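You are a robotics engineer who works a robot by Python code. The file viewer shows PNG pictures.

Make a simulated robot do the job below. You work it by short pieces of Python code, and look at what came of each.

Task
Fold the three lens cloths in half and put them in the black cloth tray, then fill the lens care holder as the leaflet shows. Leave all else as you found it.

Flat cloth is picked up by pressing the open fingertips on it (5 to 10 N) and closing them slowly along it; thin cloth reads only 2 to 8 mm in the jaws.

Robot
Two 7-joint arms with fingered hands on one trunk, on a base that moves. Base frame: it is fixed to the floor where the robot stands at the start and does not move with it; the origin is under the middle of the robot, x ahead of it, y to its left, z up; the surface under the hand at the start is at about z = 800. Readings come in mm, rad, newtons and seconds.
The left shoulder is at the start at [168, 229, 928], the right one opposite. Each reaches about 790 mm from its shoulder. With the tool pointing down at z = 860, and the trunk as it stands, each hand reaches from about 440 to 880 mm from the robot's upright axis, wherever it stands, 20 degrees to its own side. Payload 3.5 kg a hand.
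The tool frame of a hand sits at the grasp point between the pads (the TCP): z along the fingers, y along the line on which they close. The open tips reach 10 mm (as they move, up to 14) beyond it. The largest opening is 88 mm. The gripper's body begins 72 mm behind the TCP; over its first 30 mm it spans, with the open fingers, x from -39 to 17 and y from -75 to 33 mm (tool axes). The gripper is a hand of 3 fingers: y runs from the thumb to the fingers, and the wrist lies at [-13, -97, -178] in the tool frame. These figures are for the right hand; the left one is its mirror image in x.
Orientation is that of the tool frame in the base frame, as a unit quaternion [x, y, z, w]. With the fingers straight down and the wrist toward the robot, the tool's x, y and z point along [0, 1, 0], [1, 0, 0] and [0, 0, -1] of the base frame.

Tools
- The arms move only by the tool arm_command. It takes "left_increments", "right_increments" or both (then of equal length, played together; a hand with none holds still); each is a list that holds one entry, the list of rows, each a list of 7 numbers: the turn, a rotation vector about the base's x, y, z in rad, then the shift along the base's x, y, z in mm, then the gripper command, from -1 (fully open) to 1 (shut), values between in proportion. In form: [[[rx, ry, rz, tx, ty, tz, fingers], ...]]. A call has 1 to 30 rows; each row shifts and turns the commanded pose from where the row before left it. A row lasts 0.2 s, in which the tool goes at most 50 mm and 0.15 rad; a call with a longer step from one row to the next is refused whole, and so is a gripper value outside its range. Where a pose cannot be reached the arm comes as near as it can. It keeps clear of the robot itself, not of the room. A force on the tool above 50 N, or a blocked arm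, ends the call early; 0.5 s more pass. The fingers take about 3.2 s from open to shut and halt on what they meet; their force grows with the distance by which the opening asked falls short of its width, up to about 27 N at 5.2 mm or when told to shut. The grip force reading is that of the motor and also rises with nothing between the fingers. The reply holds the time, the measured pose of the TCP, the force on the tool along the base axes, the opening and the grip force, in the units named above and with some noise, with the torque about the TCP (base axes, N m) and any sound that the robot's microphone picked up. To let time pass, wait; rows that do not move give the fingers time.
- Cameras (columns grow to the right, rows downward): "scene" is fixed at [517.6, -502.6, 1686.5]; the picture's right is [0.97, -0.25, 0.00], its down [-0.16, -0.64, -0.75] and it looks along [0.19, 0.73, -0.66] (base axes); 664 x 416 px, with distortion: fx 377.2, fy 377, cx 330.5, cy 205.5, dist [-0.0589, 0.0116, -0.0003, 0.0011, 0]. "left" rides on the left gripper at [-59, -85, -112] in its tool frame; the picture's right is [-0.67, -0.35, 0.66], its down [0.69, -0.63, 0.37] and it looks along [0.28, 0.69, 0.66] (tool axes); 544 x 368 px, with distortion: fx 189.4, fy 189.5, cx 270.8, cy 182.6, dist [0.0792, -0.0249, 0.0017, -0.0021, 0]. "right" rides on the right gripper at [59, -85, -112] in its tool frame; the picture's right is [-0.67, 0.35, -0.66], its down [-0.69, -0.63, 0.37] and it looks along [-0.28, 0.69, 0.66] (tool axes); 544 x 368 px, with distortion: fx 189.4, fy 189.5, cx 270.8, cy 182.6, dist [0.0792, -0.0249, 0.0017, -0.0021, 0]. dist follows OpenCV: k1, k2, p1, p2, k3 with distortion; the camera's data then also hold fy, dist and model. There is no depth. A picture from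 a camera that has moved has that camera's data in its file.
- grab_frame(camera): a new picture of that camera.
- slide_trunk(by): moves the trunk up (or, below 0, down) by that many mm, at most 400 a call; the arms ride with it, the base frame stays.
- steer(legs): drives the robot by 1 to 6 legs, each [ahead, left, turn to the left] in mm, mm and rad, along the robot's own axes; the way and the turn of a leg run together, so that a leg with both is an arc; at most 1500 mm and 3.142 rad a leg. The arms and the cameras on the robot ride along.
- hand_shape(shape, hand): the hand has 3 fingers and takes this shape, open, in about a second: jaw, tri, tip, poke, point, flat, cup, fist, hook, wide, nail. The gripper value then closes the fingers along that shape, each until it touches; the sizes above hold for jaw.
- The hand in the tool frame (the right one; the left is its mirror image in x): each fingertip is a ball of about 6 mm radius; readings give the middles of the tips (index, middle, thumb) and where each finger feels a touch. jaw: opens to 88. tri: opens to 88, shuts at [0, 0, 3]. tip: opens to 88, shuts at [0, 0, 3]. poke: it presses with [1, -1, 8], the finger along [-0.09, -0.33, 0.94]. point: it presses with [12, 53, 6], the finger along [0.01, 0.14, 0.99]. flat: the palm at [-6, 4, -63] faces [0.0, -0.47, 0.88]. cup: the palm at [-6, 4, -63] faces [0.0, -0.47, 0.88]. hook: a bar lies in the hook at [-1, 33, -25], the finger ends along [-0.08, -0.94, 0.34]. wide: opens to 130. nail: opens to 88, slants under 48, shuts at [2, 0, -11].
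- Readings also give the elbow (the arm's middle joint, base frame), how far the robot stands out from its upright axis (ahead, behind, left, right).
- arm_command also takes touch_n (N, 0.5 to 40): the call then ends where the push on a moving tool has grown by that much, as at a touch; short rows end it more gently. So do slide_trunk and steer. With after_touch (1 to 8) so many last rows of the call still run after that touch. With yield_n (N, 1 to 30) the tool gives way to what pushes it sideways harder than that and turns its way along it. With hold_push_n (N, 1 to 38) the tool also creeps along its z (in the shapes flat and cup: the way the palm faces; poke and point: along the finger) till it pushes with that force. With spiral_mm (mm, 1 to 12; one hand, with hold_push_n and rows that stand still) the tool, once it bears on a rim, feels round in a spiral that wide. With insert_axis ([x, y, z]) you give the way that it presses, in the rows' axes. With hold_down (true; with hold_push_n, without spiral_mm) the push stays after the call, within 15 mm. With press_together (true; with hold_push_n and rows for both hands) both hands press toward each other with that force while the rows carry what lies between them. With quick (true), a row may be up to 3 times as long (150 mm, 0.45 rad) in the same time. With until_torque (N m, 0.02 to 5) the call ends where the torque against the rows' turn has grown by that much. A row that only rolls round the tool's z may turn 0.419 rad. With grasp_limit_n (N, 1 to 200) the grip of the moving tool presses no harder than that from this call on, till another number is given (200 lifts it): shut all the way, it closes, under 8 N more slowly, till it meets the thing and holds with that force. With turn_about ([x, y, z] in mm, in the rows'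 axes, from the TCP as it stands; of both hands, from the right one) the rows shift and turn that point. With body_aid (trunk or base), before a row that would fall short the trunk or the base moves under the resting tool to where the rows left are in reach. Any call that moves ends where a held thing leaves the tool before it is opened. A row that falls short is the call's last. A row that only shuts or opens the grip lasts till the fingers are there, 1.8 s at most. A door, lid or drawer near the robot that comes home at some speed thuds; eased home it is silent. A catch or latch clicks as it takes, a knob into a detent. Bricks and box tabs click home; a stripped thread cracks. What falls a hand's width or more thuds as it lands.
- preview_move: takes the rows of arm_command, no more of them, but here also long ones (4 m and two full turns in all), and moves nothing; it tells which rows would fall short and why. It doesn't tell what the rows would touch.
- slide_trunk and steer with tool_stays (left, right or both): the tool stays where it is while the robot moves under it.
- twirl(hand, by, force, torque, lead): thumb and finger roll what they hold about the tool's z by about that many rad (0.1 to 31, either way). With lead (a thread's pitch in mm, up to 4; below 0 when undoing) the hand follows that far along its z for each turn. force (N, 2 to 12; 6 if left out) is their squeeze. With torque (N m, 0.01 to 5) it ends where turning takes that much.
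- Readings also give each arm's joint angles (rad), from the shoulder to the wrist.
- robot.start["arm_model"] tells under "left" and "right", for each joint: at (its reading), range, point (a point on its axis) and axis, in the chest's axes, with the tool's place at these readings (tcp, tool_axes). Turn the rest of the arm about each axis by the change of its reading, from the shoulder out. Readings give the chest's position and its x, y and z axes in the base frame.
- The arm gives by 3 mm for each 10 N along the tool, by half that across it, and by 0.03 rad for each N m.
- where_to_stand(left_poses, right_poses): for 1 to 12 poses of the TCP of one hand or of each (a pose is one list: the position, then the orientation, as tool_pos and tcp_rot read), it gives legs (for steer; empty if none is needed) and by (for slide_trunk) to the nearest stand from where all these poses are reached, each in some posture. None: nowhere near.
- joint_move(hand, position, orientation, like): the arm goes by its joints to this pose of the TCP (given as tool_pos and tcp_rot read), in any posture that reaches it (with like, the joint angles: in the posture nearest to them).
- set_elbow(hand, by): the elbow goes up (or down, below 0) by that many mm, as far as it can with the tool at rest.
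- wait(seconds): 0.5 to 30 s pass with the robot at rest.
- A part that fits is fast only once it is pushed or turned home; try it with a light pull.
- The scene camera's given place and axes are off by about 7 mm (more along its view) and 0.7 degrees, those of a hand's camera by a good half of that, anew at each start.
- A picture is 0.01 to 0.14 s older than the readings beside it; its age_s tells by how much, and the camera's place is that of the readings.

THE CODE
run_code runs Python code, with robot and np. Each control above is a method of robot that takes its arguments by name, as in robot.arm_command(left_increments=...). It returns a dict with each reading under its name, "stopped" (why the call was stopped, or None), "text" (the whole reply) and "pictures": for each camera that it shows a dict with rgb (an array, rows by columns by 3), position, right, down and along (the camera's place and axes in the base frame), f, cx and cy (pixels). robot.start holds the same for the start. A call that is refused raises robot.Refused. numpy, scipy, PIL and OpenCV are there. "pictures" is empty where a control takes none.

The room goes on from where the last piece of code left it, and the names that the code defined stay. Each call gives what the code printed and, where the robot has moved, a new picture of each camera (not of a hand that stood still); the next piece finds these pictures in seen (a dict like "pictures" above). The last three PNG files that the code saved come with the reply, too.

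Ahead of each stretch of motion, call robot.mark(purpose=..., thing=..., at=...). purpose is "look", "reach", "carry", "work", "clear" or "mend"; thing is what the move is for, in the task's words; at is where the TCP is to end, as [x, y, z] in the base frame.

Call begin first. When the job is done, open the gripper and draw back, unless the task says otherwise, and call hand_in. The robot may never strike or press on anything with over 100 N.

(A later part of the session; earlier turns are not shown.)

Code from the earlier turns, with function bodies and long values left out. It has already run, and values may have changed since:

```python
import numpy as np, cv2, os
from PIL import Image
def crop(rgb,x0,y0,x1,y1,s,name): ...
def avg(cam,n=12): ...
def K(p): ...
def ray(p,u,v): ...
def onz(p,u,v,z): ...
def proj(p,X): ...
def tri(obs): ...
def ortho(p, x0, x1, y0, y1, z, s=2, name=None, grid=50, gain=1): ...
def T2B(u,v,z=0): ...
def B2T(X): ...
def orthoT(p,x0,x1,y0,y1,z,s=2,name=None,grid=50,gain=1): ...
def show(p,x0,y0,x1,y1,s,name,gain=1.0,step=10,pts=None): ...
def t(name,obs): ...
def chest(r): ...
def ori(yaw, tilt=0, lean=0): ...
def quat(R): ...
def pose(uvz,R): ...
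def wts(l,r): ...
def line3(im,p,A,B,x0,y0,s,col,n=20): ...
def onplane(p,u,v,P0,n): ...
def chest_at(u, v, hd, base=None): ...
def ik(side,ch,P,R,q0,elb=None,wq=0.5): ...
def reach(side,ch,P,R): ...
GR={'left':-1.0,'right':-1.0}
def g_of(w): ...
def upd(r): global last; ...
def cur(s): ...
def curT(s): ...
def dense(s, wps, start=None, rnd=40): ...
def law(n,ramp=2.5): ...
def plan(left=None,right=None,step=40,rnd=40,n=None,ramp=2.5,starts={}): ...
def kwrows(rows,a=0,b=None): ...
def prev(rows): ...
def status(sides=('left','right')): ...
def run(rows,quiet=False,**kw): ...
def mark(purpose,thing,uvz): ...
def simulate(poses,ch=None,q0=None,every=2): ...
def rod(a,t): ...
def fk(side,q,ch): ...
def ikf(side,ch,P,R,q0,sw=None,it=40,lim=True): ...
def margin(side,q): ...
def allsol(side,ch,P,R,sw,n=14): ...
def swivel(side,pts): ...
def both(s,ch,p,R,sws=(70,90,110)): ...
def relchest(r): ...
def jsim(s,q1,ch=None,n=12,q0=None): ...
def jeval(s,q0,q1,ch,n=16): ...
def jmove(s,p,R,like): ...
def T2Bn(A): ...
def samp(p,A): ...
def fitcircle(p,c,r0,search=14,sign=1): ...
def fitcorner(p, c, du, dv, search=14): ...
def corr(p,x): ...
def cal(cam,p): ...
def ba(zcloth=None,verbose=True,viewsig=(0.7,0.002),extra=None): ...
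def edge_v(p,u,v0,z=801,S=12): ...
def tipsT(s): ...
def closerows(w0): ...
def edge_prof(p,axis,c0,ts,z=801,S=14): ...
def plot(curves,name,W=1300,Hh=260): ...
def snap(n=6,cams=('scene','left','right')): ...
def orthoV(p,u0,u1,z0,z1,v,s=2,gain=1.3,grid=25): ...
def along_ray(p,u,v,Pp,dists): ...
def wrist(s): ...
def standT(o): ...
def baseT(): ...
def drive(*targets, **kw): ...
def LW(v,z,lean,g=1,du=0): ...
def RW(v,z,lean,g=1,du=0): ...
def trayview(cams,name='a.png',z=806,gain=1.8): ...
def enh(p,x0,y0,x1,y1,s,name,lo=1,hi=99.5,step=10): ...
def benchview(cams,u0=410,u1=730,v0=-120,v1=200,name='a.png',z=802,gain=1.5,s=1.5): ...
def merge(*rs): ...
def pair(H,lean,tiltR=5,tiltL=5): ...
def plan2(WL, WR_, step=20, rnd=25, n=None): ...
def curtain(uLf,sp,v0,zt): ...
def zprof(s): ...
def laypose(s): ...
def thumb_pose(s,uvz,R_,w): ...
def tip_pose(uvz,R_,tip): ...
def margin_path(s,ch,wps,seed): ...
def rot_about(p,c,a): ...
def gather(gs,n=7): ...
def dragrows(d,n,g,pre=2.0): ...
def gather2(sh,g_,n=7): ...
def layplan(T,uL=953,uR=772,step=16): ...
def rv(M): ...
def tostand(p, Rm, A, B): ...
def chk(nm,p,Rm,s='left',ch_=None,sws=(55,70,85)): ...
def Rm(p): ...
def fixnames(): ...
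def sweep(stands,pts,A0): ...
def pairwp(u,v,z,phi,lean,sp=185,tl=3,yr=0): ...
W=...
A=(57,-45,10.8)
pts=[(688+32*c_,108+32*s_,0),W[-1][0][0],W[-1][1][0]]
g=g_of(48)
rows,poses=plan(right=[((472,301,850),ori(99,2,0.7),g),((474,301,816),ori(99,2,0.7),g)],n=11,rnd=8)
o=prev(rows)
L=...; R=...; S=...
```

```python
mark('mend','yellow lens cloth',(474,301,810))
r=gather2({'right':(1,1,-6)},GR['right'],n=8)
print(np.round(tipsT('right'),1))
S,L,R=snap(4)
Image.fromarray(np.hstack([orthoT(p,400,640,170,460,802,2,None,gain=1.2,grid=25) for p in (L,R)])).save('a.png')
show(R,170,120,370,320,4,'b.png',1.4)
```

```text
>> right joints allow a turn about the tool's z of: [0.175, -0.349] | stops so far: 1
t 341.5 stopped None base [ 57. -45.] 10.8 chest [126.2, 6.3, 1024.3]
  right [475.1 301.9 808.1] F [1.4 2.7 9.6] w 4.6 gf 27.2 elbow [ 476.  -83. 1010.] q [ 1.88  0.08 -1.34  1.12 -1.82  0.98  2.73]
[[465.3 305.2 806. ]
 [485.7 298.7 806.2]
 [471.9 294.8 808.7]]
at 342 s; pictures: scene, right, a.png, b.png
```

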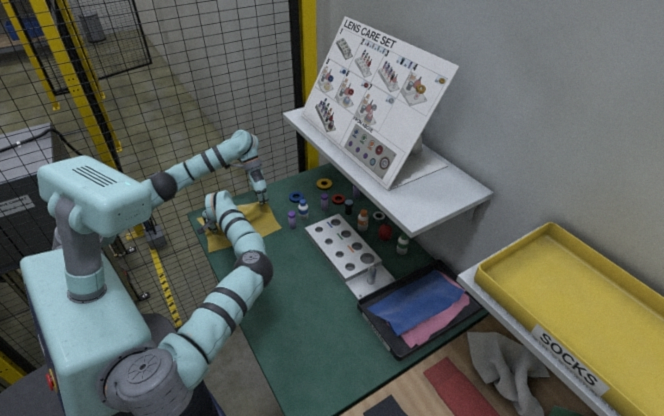

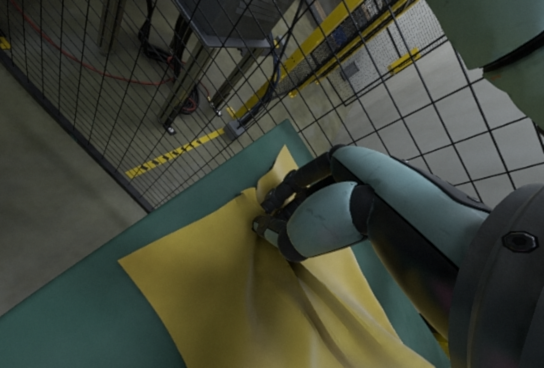

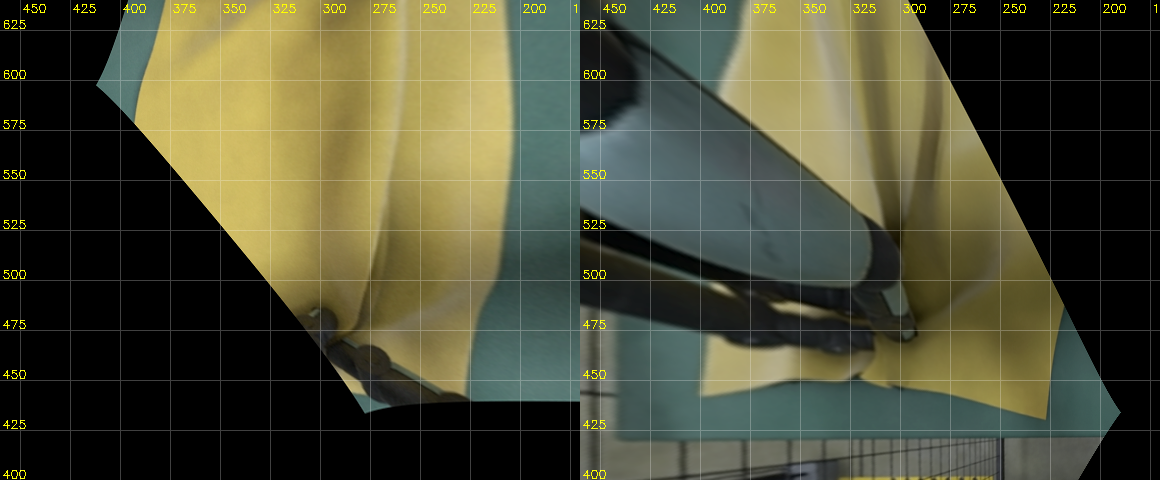

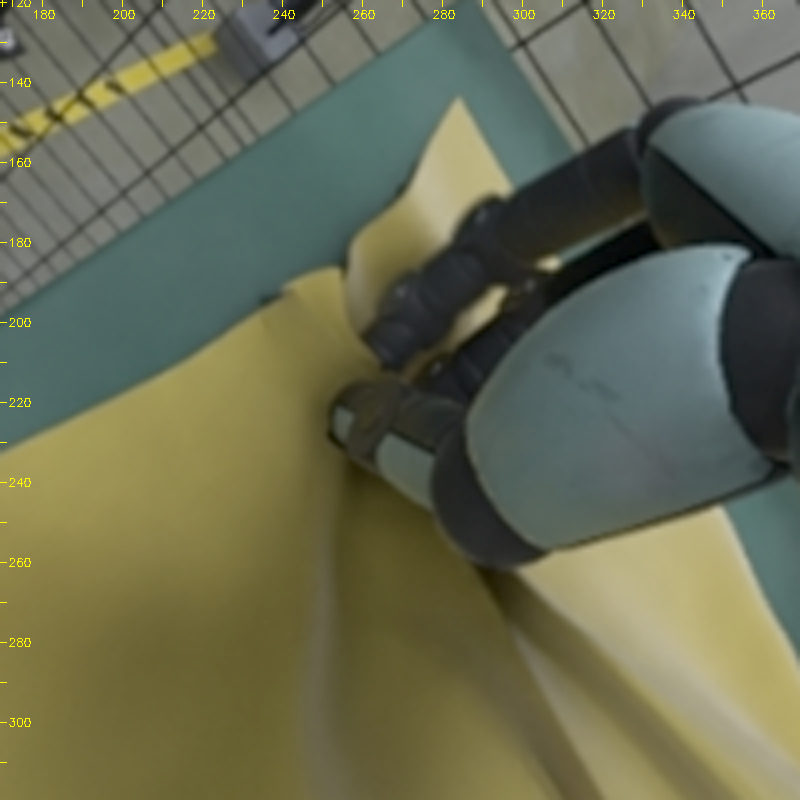

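```python
g=g_of(66)
RR=ori(99,2,12); pr_=thumb_pose('right',(466,246,811),RR,66); print(pr_)
mark('mend','yellow lens cloth',pr_)
r=run({'right':[[0,0,0,0,0,6,1.0],[0,0,0,0,0,6,g],[0,0,0,0,0,0,g]]})
cl,cr=curT('left'),curT('right')
WL=[((649,294,857),cur('left')[1],1.0),((646,277,850),ori(-88,3,0),1.0),((645,275,849),ori(-88,3,0),1.0)]
WR_=[((cr[0],cr[1],836),cur('right')[1],g),((pr_[0],pr_[1],838),RR,g),(tuple(pr_),RR,g)]
rows,poses=plan2(WL,WR_,step=16,rnd=10)
o=prev(rows)
if 'every row' in o['text'] and not r['stopped']:
    r=run(rows); print(np.round(tipsT('right'),1))
    S,L,R=snap(4)
    Image.fromarray(np.hstack([orthoT(p,400,740,130,460,802,1.6,None,gain=1.2,grid=25) for p in (S,L,R)])).save('a.png')
```

```text
[459.66920821 283.48423425 822.14016417]
   >> right joints allow a turn about the tool's z of: [0.175, -0.349] | stops so far: 1
t 343.6 stopped None base [ 57. -45.] 10.8 chest [126.7, 6.9, 1024.1]
  right [475.2 301.1 816.1] F [-0.3 -0.5 -0.6] w 66.2 gf 0.0 elbow [ 478.  -84. 1016.] q [ 1.9   0.09 -1.33  1.13 -1.82  1.    2.74]
preview: 7 rows every row is in reach
left fingertips at the last pose, as now bent (base frame): [[531.0, 446.0, 845.0], [542.0, 461.0, 846.0], [531.0, 457.0, 848.0]]
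right fingertips at the last pose, as now bent (base frame): [[333.0, 440.0, 827.0], [346.0, 445.0, 827.0], [372.0, 374.0, 811.0]]
   >> left joints allow a turn about the tool's z of: [0.698, -2.793] | right joints allow a turn about the tool's z of: [0.0, -0.873] | stops so far: 1
t 345.4 stopped None base [ 57. -45.] 10.8 chest [126.8, 6.6, 1024.1]
  left [644.9 274.9 848.5] F [ 0.6  1.6 -1. ] w 0.0 gf 26.7 elbow [362. 398. 964.] q [ 1.4   0.85 -0.6   1.1   2.39 -1.98 -0.61]
  right [459.2 283.6 822. ] F [-0.7  0.2 -0.9] w 67.3 gf 0.1 elbow [ 502. -134.  990.] q [ 1.77  0.25 -1.3   1.44 -1.97  0.8   2.95]
[[448.4 321.5 827.3]
 [461.5 324.  827.3]
 [465.1 245.3 811.2]]
at 345 s; pictures: scene, right, left, a.png
```

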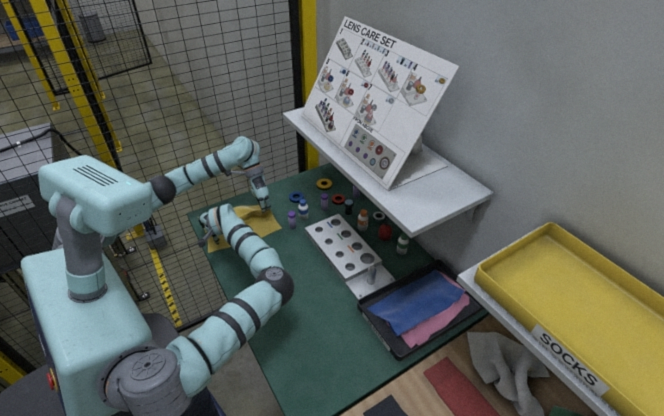

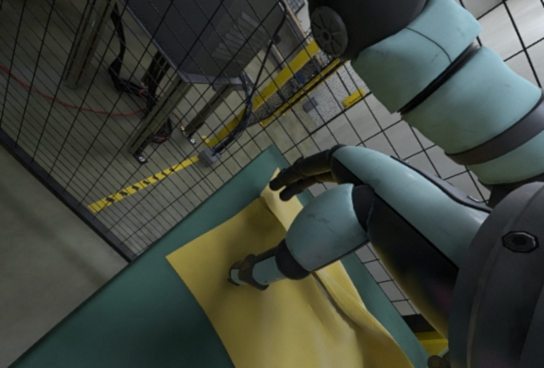

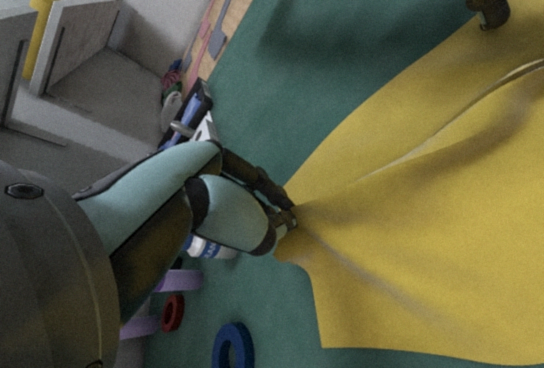

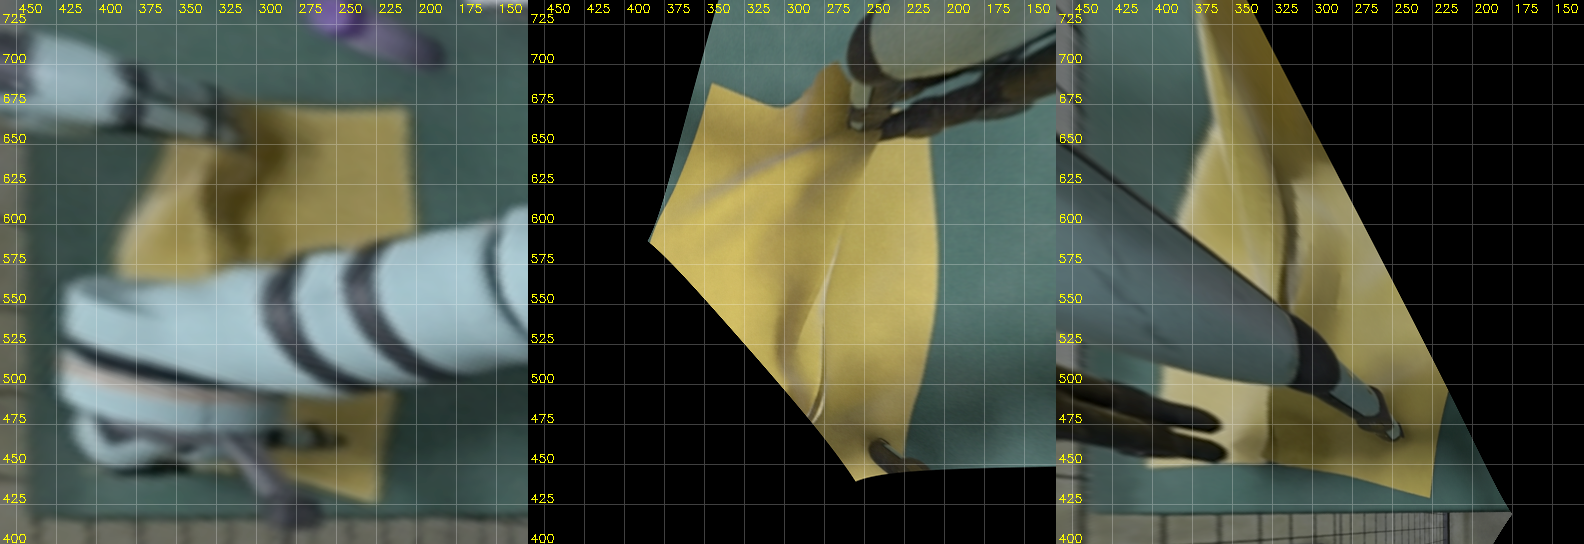

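```python
g=GR['right']
R2=ori(111,2,12); p2=thumb_pose('right',(470,163,811.2),R2,67)
rows,poses=plan(right=[(tuple(p2),R2,g)],n=10)
rows['right']=[[0,0,0,0,0,-4,g],[0,0,0,0,0,0,g],[0,0,0,0,0,0,g]]+rows['right']
o=prev(rows); simulate(poses,every=3)
if 'every row' in o['text']:
    mark('mend','yellow lens cloth',p2)
    r=run(rows,hold_push_n=7); print(np.round(tipsT('right'),1))
    S,L,R=snap(4)
    Image.fromarray(np.hstack([orthoT(p,400,740,110,440,802,1.6,None,gain=1.2,grid=25) for p in (S,L,R)])).save('a.png')
```

```text
preview: 13 rows every row is in reach
right fingertips at the last pose, as now bent (base frame): [[348.0, 353.0, 824.0], [359.0, 362.0, 824.0], [401.0, 296.0, 807.0]]
right 0 tcp [459. 280. 822.] err 0.0 elb [ 502. -136.  987.] wr [487. 151. 976.] [ 1.76  0.25 -1.29  1.43 -1.94  0.8   2.91]
right 3 tcp [458. 252. 822.] err 0.0 elb [ 511. -162.  984.] wr [495. 125. 976.] [ 1.73  0.34 -1.28  1.52 -1.87  0.82  2.8 ]
right 6 tcp [457. 220. 822.] err 0.0 elb [ 518. -190.  981.] wr [504.  97. 976.] [ 1.69  0.43 -1.27  1.61 -1.79  0.84  2.67]
right 9 tcp [456. 199. 822.] err 0.0 elb [ 521. -209.  979.] wr [510.  78. 977.] [ 1.67  0.48 -1.25  1.66 -1.73  0.87  2.57]
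   >> right joints allow a turn about the tool's z of: [0.175, -1.571] | stops so far: 1
t 348.6 stopped None base [ 57. -45.] 10.8 chest [125.6, 6.7, 1024.2]
  right [456.1 202.  816.1] F [-0.5  7.4 11.6] w 69.6 gf 0.1 elbow [ 520. -206.  980.] q [ 1.67  0.47 -1.26  1.66 -1.75  0.87  2.58]
[[437.6 236.8 820.9]
 [449.8 242.  820.9]
 [472.5 159.6 806.4]]
at 349 s; pictures: scene, right, a.png
```

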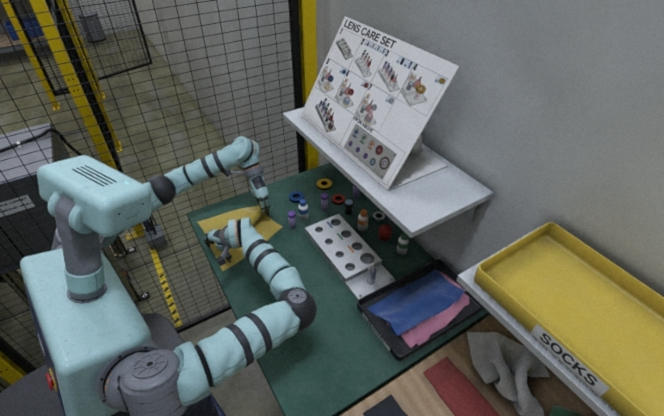

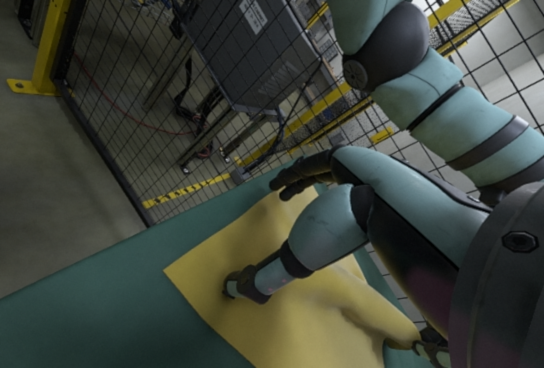

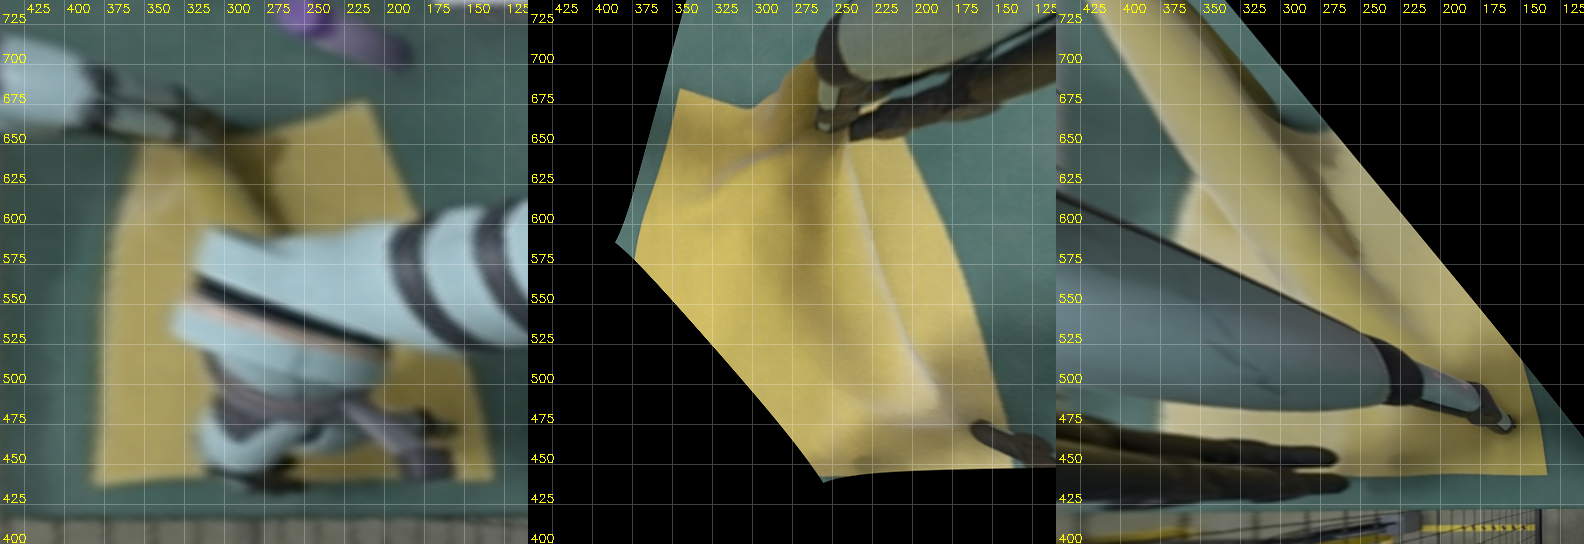

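```python
g=GR['right']; cr=curT('right'); RR=ori(99,2,0.5)
rows,poses=plan(right=[((cr[0],cr[1],836),cur('right')[1],g),((474,264,834),RR,g),((474,264,819),RR,g)],step=22,rnd=10)
o=prev(rows)
if 'every row' in o['text']:
    mark('mend','yellow lens cloth',(474,264,810))
    r=run(rows); print(np.round(tipsT('right'),1))
    S,L,R=snap(4)
    Image.fromarray(np.hstack([orthoT(p,400,740,110,440,802,1.6,None,gain=1.2,grid=25) for p in (S,L,R)])).save('a.png')
```

```text
preview: 8 rows every row is in reach
right fingertips at the last pose, as now bent (base frame): [[353.0, 424.0, 812.0], [366.0, 431.0, 812.0], [395.0, 349.0, 812.0]]
   >> right joints allow a turn about the tool's z of: [0.0, -0.873] | stops so far: 1
t 350.6 stopped None base [ 57. -45.] 10.8 chest [126.9, 6.6, 1024.1]
  right [473.4 262.6 814.5] F [-0.5  0.5 -0.9] w 65.9 gf 0.1 elbow [ 499. -125. 1015.] q [ 1.86  0.24 -1.35  1.37 -1.88  0.97  2.85]
[[462.9 300.9 812.5]
 [476.  303.3 812.3]
 [480.1 223.3 811.2]]
at 351 s; pictures: scene, right, a.png
```

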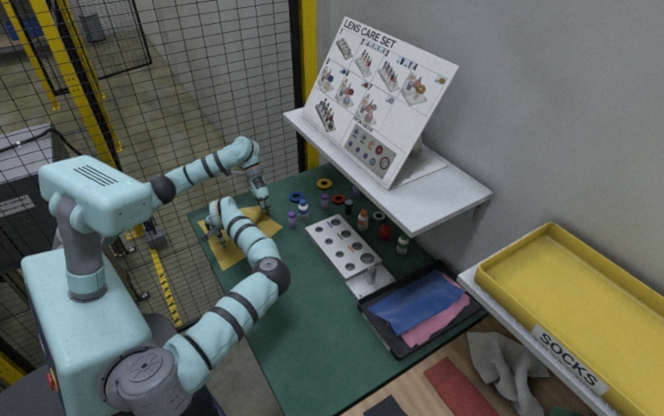

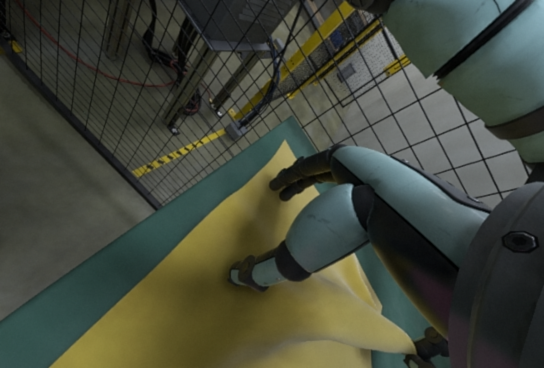

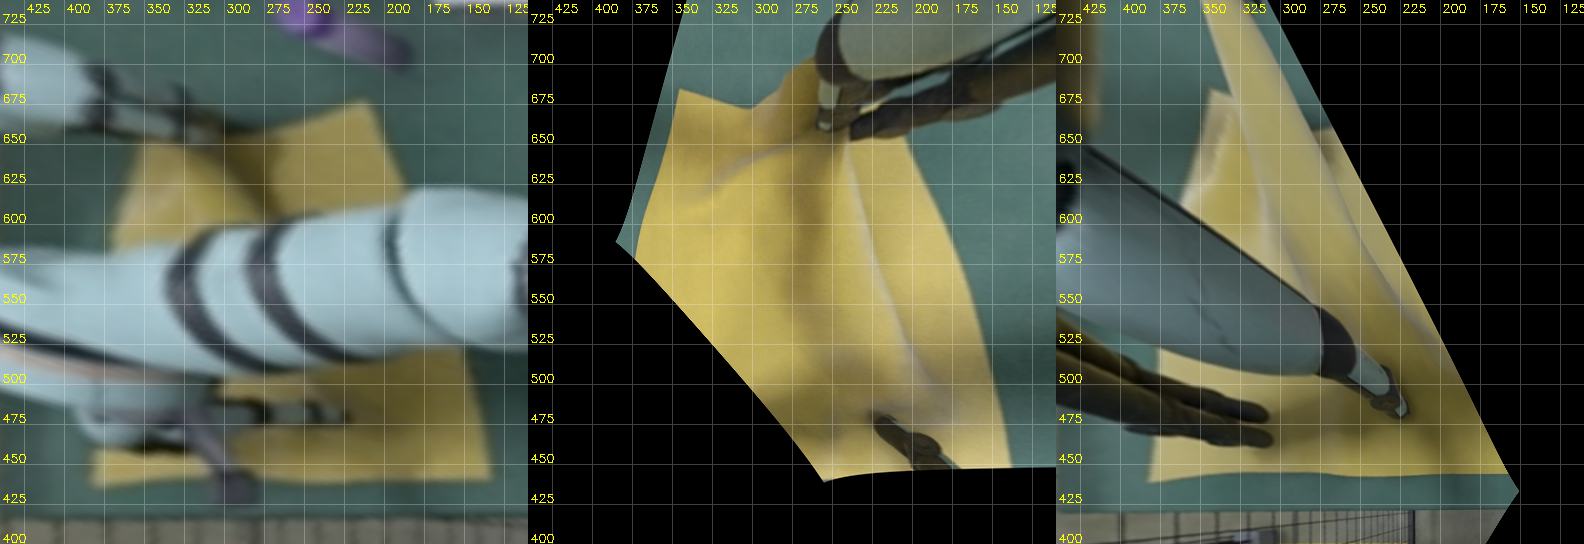

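```python
r=gather2({'right':(1,1,-4)},GR['right'],n=8)
print(np.round(tipsT('right'),1))
S,L,R=snap(4)
Image.fromarray(np.hstack([orthoT(p,400,740,110,440,802,1.6,None,gain=1.2,grid=25) for p in (S,L,R)])).save('a.png')
show(R,170,120,370,320,4,'b.png',1.4)
```

```text
>> right joints allow a turn about the tool's z of: [0.0, -0.873] | stops so far: 1
t 354.5 stopped None base [ 57. -45.] 10.8 chest [125.4, 5.9, 1024.4]
  right [473.6 264.5 808.1] F [-2.3  2.5  9.3] w 5.6 gf 27.2 elbow [ 498. -123. 1009.] q [ 1.84  0.23 -1.35  1.35 -1.88  0.96  2.84]
[[468.4 263.2 807.4]
 [481.2 265.7 808.5]
 [476.9 255.6 808.4]]
at 355 s; pictures: scene, right, a.png, b.png
```

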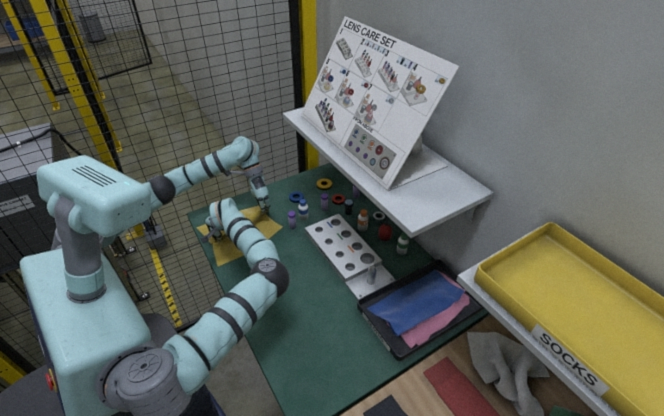

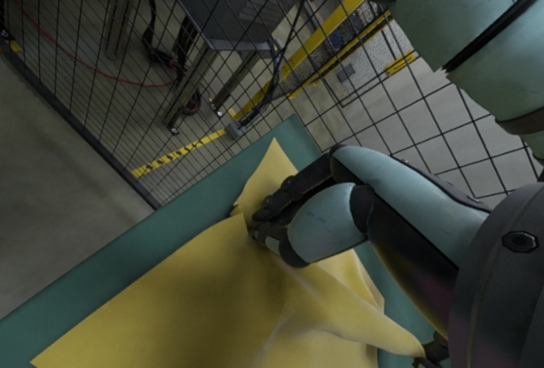

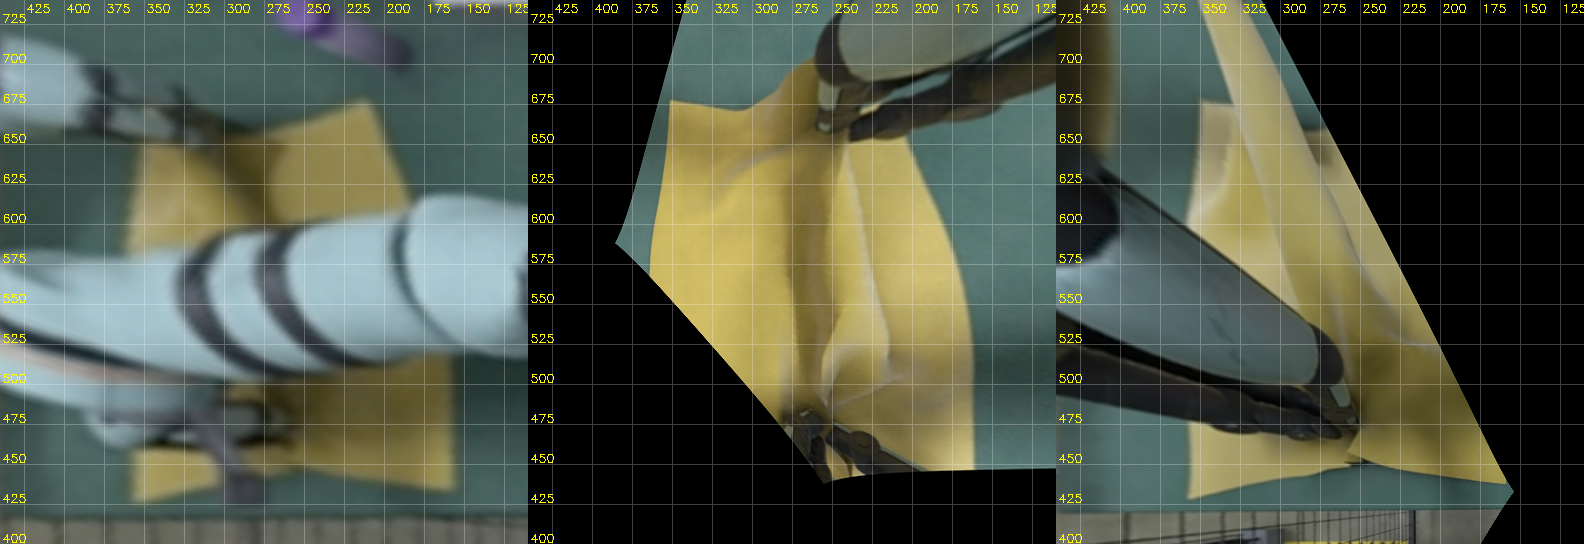

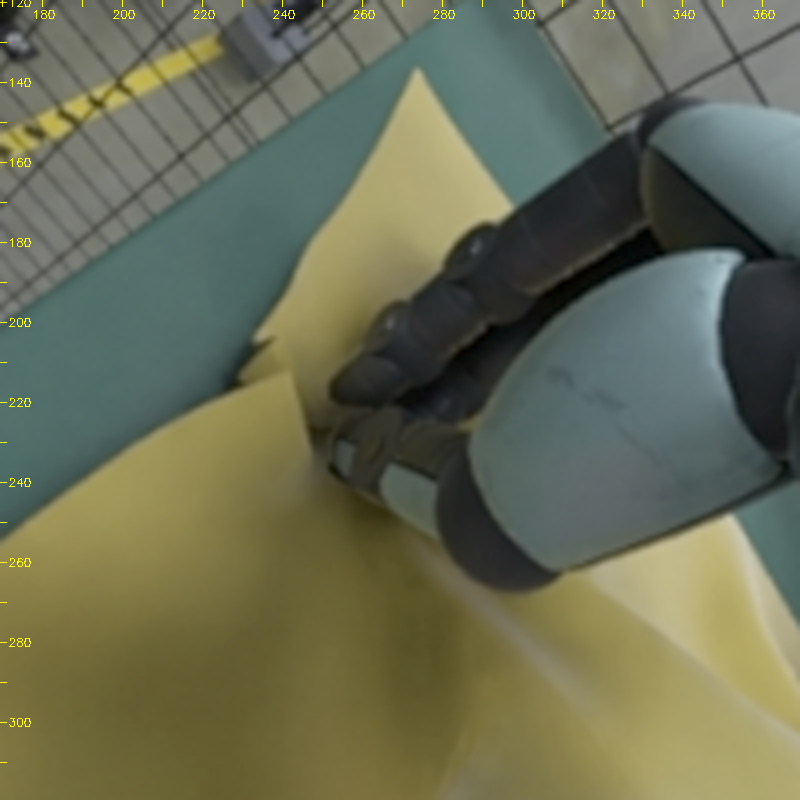

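```python
W=[(((645,273,856),ori(-88,3,0),1.0),((467,264,846),ori(101,2,0.5),1.0)),pairwp(632,245,930,4,4,180,4,11),pairwp(633,168,955,13,16,180,6,7),pairwp(688,108,957,28,32,181,10,0)]
rows,poses=plan2([w[0] for w in W],[w[1] for w in W],step=17,rnd=22)
o=prev(rows); simulate(poses,every=5)
if 'every row' in o['text']:
    mark('work','yellow lens cloth',W[-1][0][0])
    r=run(rows)
    S,L,R=snap(4)
    show(S,200,170,360,330,5,'a.png',1.4)
    Image.fromarray(np.clip(np.hstack([L['rgb'],R['rgb']])*1.3,0,255).astype(np.uint8)).resize((1632,552)).save('b.png')
```

```text
preview: 24 rows every row is in reach
left fingertips at the last pose, as now bent (base frame): [[627.0, 299.0, 956.0], [632.0, 316.0, 953.0], [623.0, 309.0, 954.0]]
right fingertips at the last pose, as now bent (base frame): [[496.0, 175.0, 950.0], [507.0, 185.0, 953.0], [507.0, 174.0, 948.0]]
left 0 tcp [644. 275. 850.] err 0.0 elb [364. 395. 964.] wr [ 644.  372. 1029.] [ 1.41  0.83 -0.6   1.06  2.39 -1.99 -0.62]
left 5 tcp [639. 259. 892.] err 0.0 elb [364. 400. 980.] wr [ 635.  362. 1067.] [ 1.46  0.87 -0.6   1.13  2.46 -1.99 -0.52]
left 10 tcp [632. 219. 938.] err 0.0 elb [362. 404. 986.] wr [ 617.  339. 1102.] [ 1.47  0.89 -0.55  1.27  2.45 -1.87 -0.4 ]
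left 15 tcp [638. 164. 955.] err 0.0 elb [362. 398. 964.] wr [ 599.  304. 1096.] [ 1.4   0.83 -0.48  1.43  2.28 -1.6  -0.32]
left 20 tcp [673. 124. 956.] err 0.0 elb [368. 378. 934.] wr [ 600.  276. 1070.] [ 1.34  0.72 -0.42  1.47  2.02 -1.31 -0.34]
left 23 tcp [688. 108. 957.] err 0.0 elb [370. 367. 922.] wr [ 601.  261. 1057.] [ 1.31  0.67 -0.41  1.47  1.91 -1.2  -0.35]
right 0 tcp [473. 264. 813.] err 0.0 elb [ 497. -121. 1010.] wr [496. 166. 989.] [ 1.85  0.22 -1.34  1.32 -1.86  0.97  2.81]
right 5 tcp [460. 249. 887.] err 0.0 elb [ 504. -138. 1052.] wr [ 488.  149. 1061.] [ 1.95  0.32 -1.26  1.45 -1.79  1.07  2.76]
right 10 tcp [454. 198. 938.] err 0.0 elb [ 521. -200. 1061.] wr [ 493.   83. 1101.] [ 1.91  0.53 -1.15  1.69 -1.72  1.07  2.73]
right 15 tcp [464. 119. 955.] err 0.0 elb [ 523. -294. 1026.] wr [ 521.  -15. 1096.] [ 1.7   0.79 -0.98  1.92 -1.57  1.04  2.54]
right 20 tcp [509.  51. 956.] err 0.0 elb [ 503. -355.  975.] wr [ 589.  -98. 1069.] [ 1.43  0.91 -0.75  1.84 -1.3   1.18  2.03]
right 23 tcp [528.  23. 957.] err 0.0 elb [ 494. -371.  962.] wr [ 618. -129. 1057.] [ 1.35  0.94 -0.68  1.77 -1.21  1.29  1.82]
   >> left joints allow a turn about the tool's z of: [3.84, -2.269] | right joints allow a turn about the tool's z of: [0.698, -5.236] | stops so far: 1
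t 360.6 stopped None base [ 57. -45.] 10.8 chest [127.5, 5.2, 1024.1]
  left [690.  107.6 956.3] F [-2.5  0.8 -1. ] w 0.0 gf 27.3 elbow [371. 369. 924.] q [ 1.32  0.69 -0.42  1.5   1.91 -1.19 -0.33]
  right [530.2  22.  952.9] F [-0.9  0.8 -1.9] w 0.0 gf 26.6 elbow [ 494. -377.  969.] q [ 1.36  0.97 -0.72  1.8  -1.16  1.24  1.82]
at 361 s; pictures: scene, right, left, a.png, b.png
```

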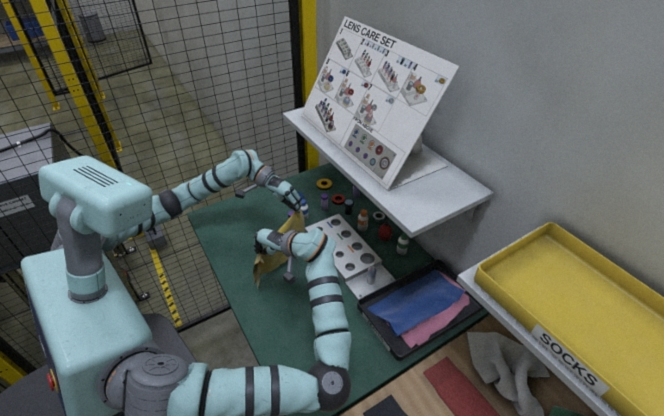

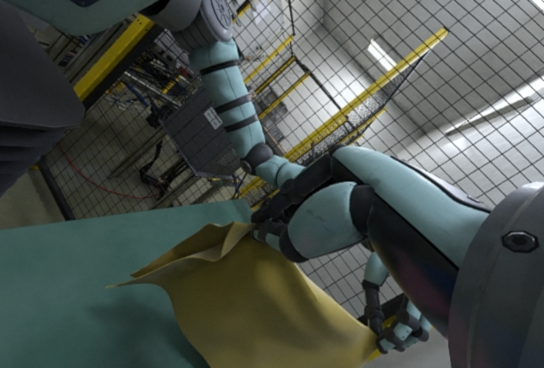

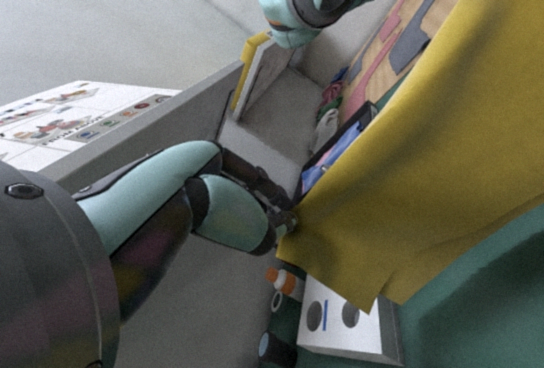

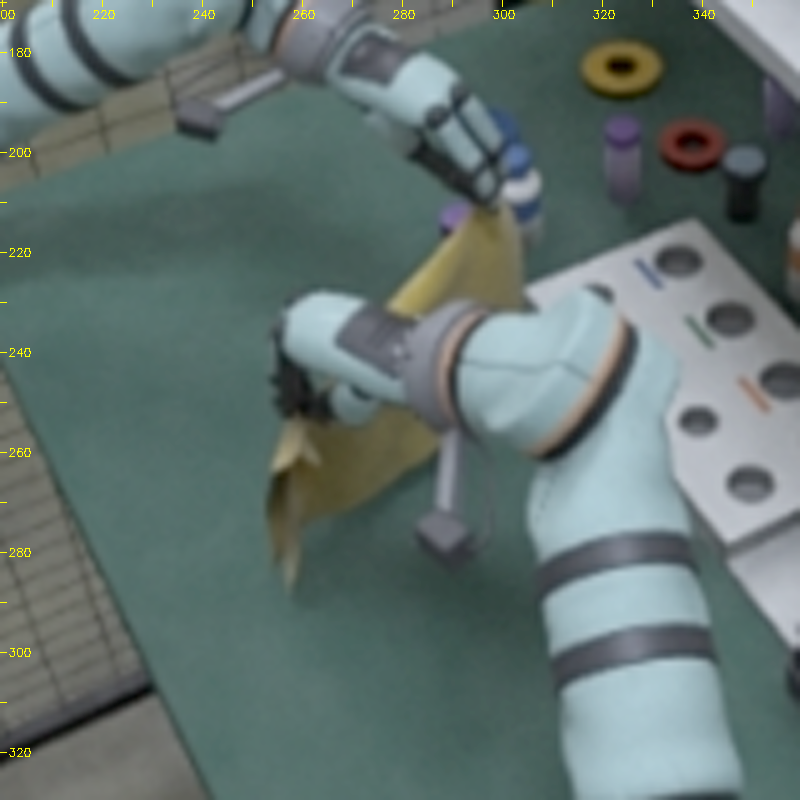

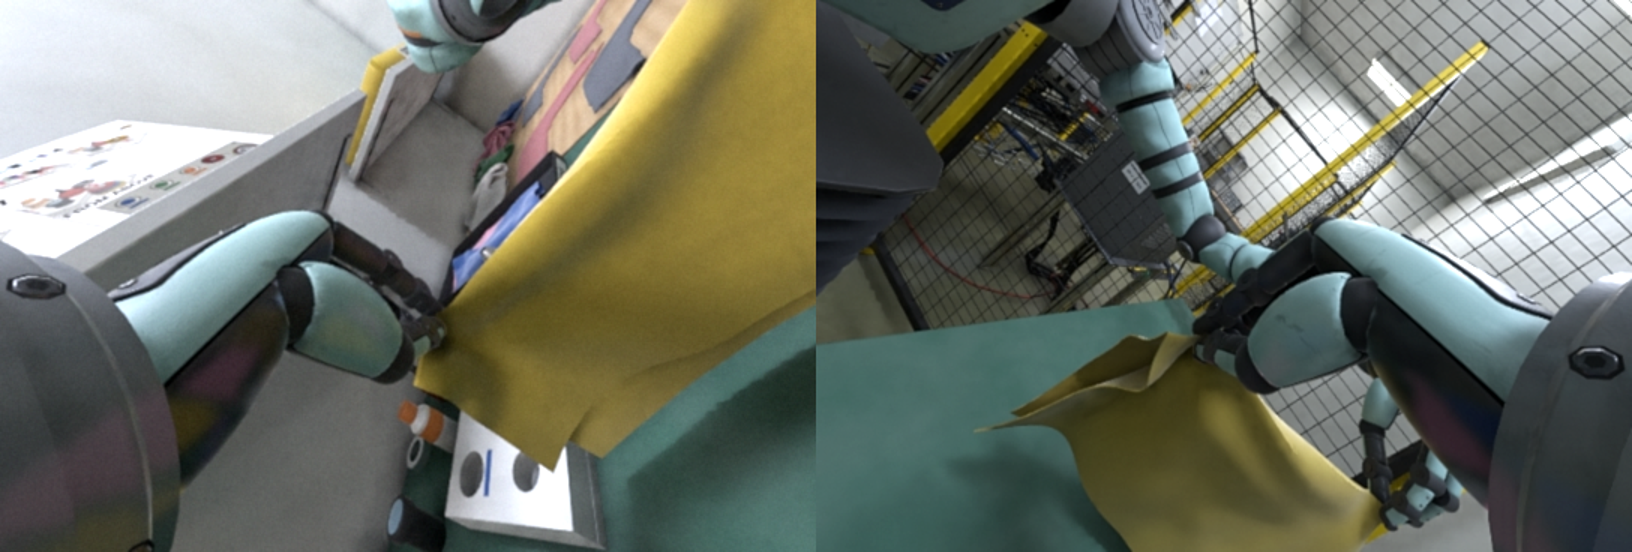

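```python
yL3=L
mark('carry','yellow lens cloth',(893,-387,956))
drive((15,-215,-17.3),(261,-222,-17.3))
S,L,R=snap(4)
show(S,340,220,540,416,4,'a.png',1.4)
Image.fromarray(np.clip(np.hstack([L['rgb'],R['rgb']])*1.5,0,255).astype(np.uint8)).resize((1632,552)).save('b.png')
```

```text
legs [[ -32.38 -173.51   -0.49]
 [ 236.95   66.47    0.  ]] took 4.1 ['stops so far: 1']
t 364.7 stopped None base [ 268. -221.] -17.4 chest [386.8, -132.5, 1024.2]
  left [ 895.9 -383.7  956.9] F [-0.1  1.5 -1.5] w 0.0 gf 26.5 elbow [738.  -2. 924.] q [ 1.32  0.69 -0.42  1.5   1.9  -1.19 -0.33]
  right [ 714.7 -383.9  953.2] F [-0.6 -0.8 -1. ] w 0.0 gf 27.0 elbow [ 497. -719.  970.] q [ 1.37  0.97 -0.72  1.8  -1.16  1.25  1.83]
at 365 s; pictures: scene, right, left, a.png, b.png
```

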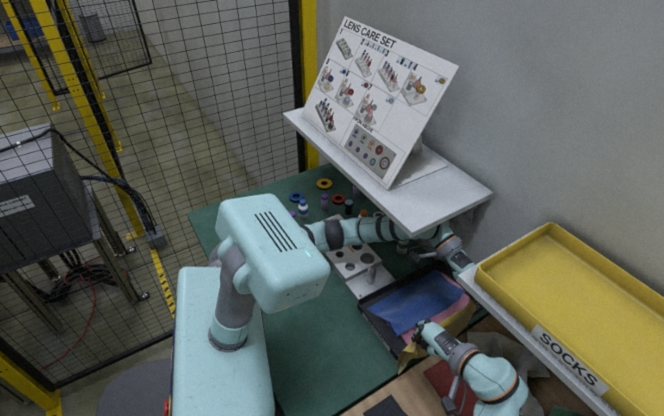

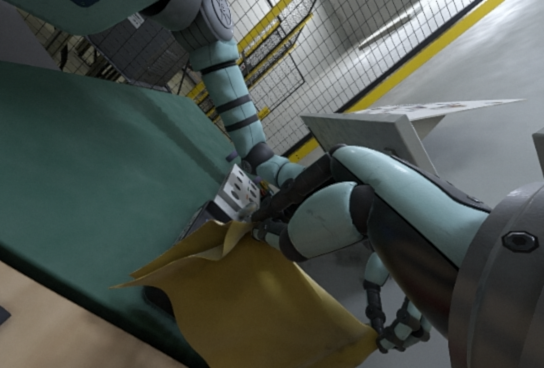

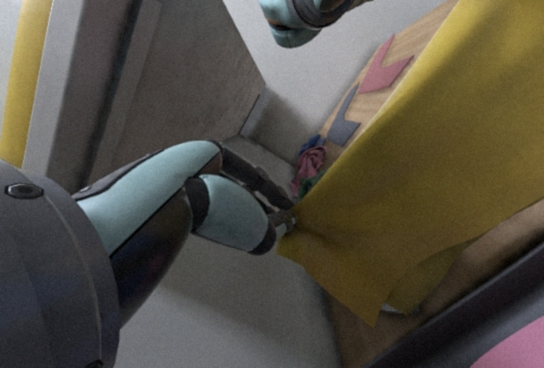

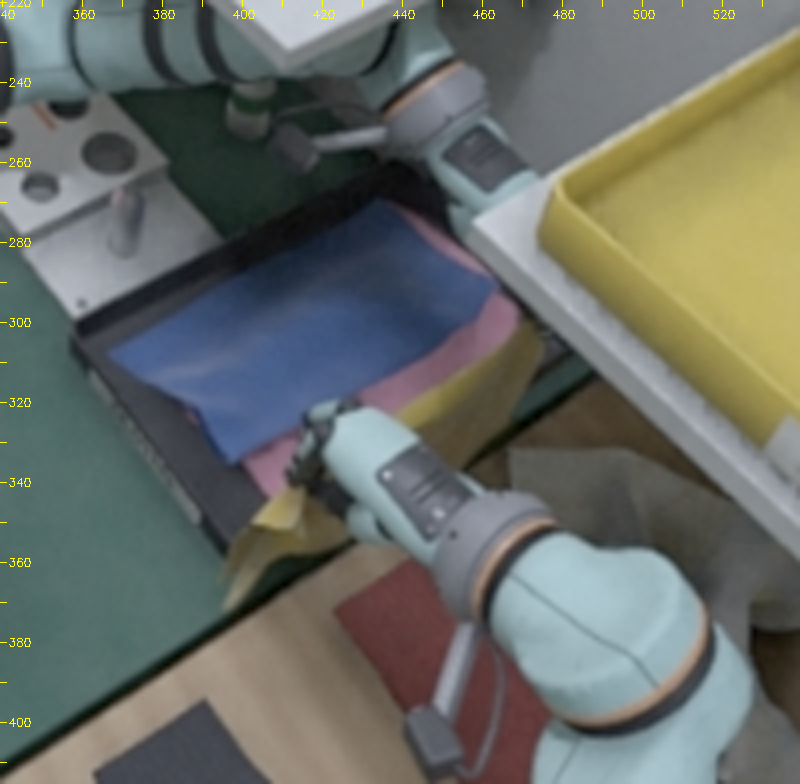

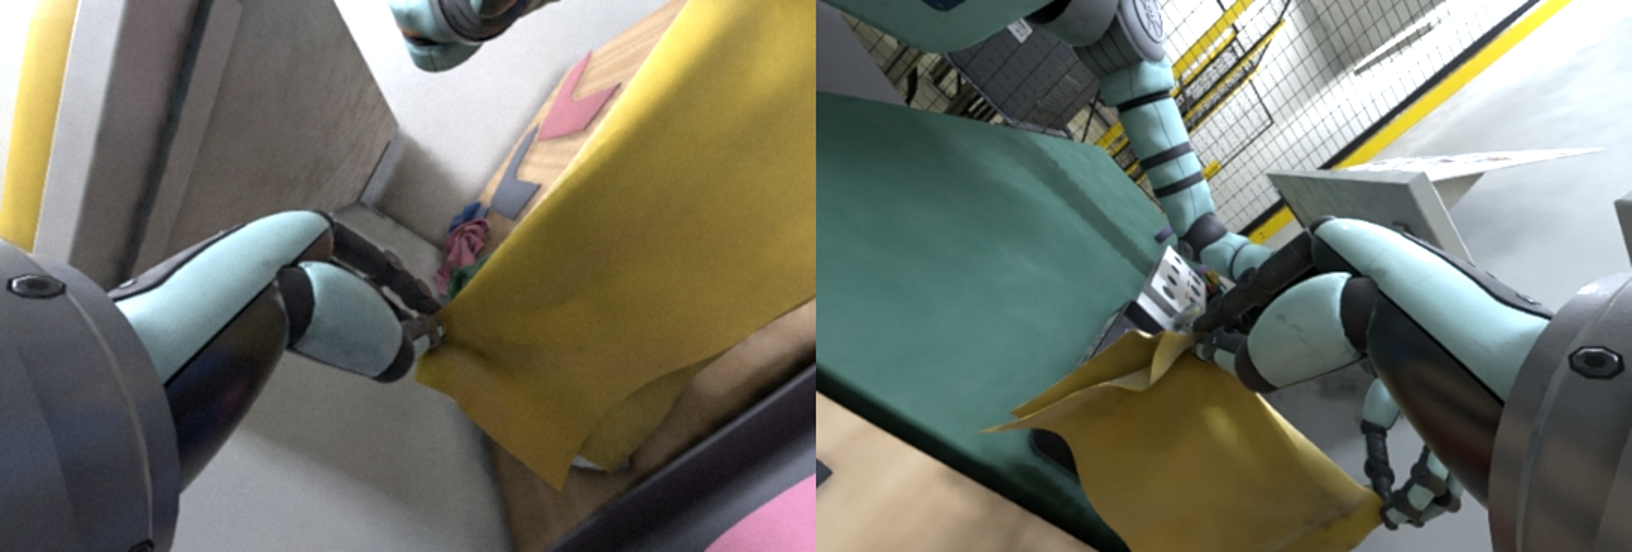

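```python
T=[(-385,948,30,31),(-387,908,21,23),(-353,908,20,18),(-320,898,18,11),(-290,882,15,4),(-264,866,12,-3),(-245,850,10,-8),(-230,839,8,-10)]
rows,poses=layplan(T,uL=955,uR=773)
o=prev(rows); simulate(poses,every=2)
```

```text
preview: 20 rows every row is in reach
left fingertips at the last pose, as now bent (base frame): [[977.0, 58.0, 835.0], [988.0, 72.0, 838.0], [977.0, 67.0, 839.0]]
right fingertips at the last pose, as now bent (base frame): [[803.0, 8.0, 837.0], [817.0, 10.0, 837.0], [810.0, 2.0, 839.0]]
left 0 tcp [ 901. -384.  956.] err 0.0 elb [738.  -8. 924.] wr [ 896. -208. 1057.] [ 1.33  0.67 -0.41  1.45  1.92 -1.2  -0.36]
left 2 tcp [ 927. -384.  952.] err 0.0 elb [742. -23. 932.] wr [ 922. -210. 1056.] [ 1.37  0.64 -0.41  1.3   1.96 -1.24 -0.45]
left 4 tcp [ 953. -385.  944.] err 0.0 elb [745. -40. 943.] wr [ 947. -213. 1052.] [ 1.43  0.6  -0.4   1.14  1.99 -1.29 -0.54]
left 6 tcp [ 955. -386.  916.] err 0.0 elb [746. -46. 946.] wr [ 945. -228. 1043.] [ 1.45  0.59 -0.47  1.11  1.92 -1.31 -0.5 ]
left 8 tcp [ 955. -364.  908.] err 0.0 elb [745. -29. 944.] wr [ 944. -211. 1041.] [ 1.42  0.64 -0.48  1.16  1.93 -1.34 -0.47]
left 10 tcp [ 955. -334.  902.] err 0.0 elb [743.  -6. 940.] wr [ 944. -185. 1039.] [ 1.37  0.71 -0.47  1.22  1.96 -1.38 -0.45]
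left 12 tcp [ 955. -306.  891.] err 0.0 elb [739.  15. 936.] wr [ 943. -162. 1033.] [ 1.33  0.76 -0.46  1.27  1.98 -1.4  -0.45]
left 14 tcp [ 955. -280.  876.] err 0.0 elb [734.  33. 932.] wr [ 942. -143. 1025.] [ 1.28  0.81 -0.46  1.3   1.99 -1.43 -0.44]
left 16 tcp [ 955. -255.  858.] err 0.0 elb [729.  49. 928.] wr [ 940. -126. 1014.] [ 1.24  0.85 -0.47  1.33  1.99 -1.45 -0.45]
left 18 tcp [ 955. -234.  842.] err 0.0 elb [723.  61. 925.] wr [ 939. -112. 1003.] [ 1.2   0.88 -0.47  1.35  1.99 -1.46 -0.46]
left 19 tcp [ 955. -230.  839.] err 0.0 elb [723.  63. 925.] wr [ 939. -109. 1001.] [ 1.2   0.89 -0.47  1.35  1.99 -1.46 -0.46]
right 0 tcp [ 719. -384.  953.] err 0.0 elb [ 501. -716.  969.] wr [ 727. -560. 1054.] [ 1.38  0.95 -0.74  1.75 -1.17  1.27  1.8 ]
right 2 tcp [ 745. -384.  950.] err 0.0 elb [ 517. -703.  972.] wr [ 753. -560. 1052.] [ 1.43  0.9  -0.77  1.63 -1.18  1.31  1.73]
right 4 tcp [ 771. -385.  944.] err 0.0 elb [ 533. -689.  975.] wr [ 778. -559. 1048.] [ 1.47  0.84 -0.8   1.5  -1.2   1.37  1.66]
right 6 tcp [ 773. -386.  916.] err 0.0 elb [ 535. -687.  979.] wr [ 779. -548. 1038.] [ 1.49  0.84 -0.87  1.5  -1.27  1.36  1.68]
right 8 tcp [ 773. -364.  908.] err 0.0 elb [ 547. -675.  987.] wr [ 779. -515. 1043.] [ 1.55  0.8  -0.93  1.53 -1.35  1.32  1.78]
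right 10 tcp [ 773. -334.  902.] err 0.0 elb [ 564. -656. 1000.] wr [ 778. -471. 1052.] [ 1.63  0.74 -1.    1.54 -1.44  1.29  1.9 ]
right 12 tcp [ 773. -306.  891.] err 0.0 elb [ 580. -631. 1012.] wr [ 777. -426. 1054.] [ 1.7   0.67 -1.08  1.53 -1.53  1.29  2.02]
right 14 tcp [ 773. -280.  876.] err 0.0 elb [ 595. -602. 1024.] wr [ 777. -380. 1052.] [ 1.78  0.58 -1.16  1.49 -1.61  1.29  2.11]
right 16 tcp [ 773. -255.  858.] err 0.0 elb [ 608. -567. 1033.] wr [ 776. -334. 1045.] [ 1.85  0.47 -1.24  1.43 -1.69  1.31  2.18]
right 18 tcp [ 773. -234.  842.] err 0.0 elb [ 615. -538. 1035.] wr [ 776. -300. 1034.] [ 1.88  0.38 -1.3   1.36 -1.73  1.32  2.22]
right 19 tcp [ 773. -230.  839.] err 0.0 elb [ 616. -533. 1035.] wr [ 776. -295. 1031.] [ 1.89  0.36 -1.3   1.35 -1.73  1.32  2.22]
at 365 s; pictures: scene
```

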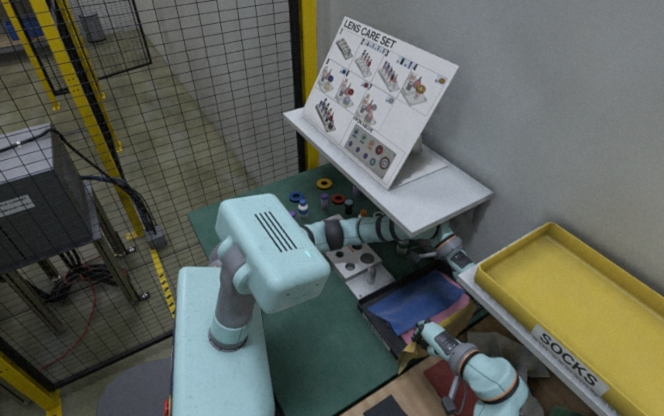

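```python
mark('carry','yellow lens cloth',(955,-230,839))
r=run(rows)
S,L,R=snap(5)
trayview([S,L,R],'a.png',z=820,gain=1.4)
Image.fromarray(np.clip(np.hstack([L['rgb'],R['rgb']])*1.5,0,255).astype(np.uint8)).resize((1632,552)).save('b.png')
```

```text
>> left joints allow a turn about the tool's z of: [1.396, -1.571] | right joints allow a turn about the tool's z of: [0.524, -0.873] | stops so far: 1
t 370.3 stopped None base [ 268. -221.] -17.4 chest [387.1, -131.1, 1024.1]
  left [ 955.  -230.   839.1] F [ 0.2  0.8 -0.8] w 0.0 gf 27.7 elbow [722.  67. 925.] q [ 1.19  0.9  -0.46  1.38  1.99 -1.46 -0.44]
  right [ 773.1 -229.9  839. ] F [-0.7  0.  -1.3] w 0.0 gf 26.8 elbow [ 615. -536. 1041.] q [ 1.9   0.38 -1.32  1.38 -1.72  1.3   2.25]
at 370 s; pictures: scene, right, left, a.png, b.png
```

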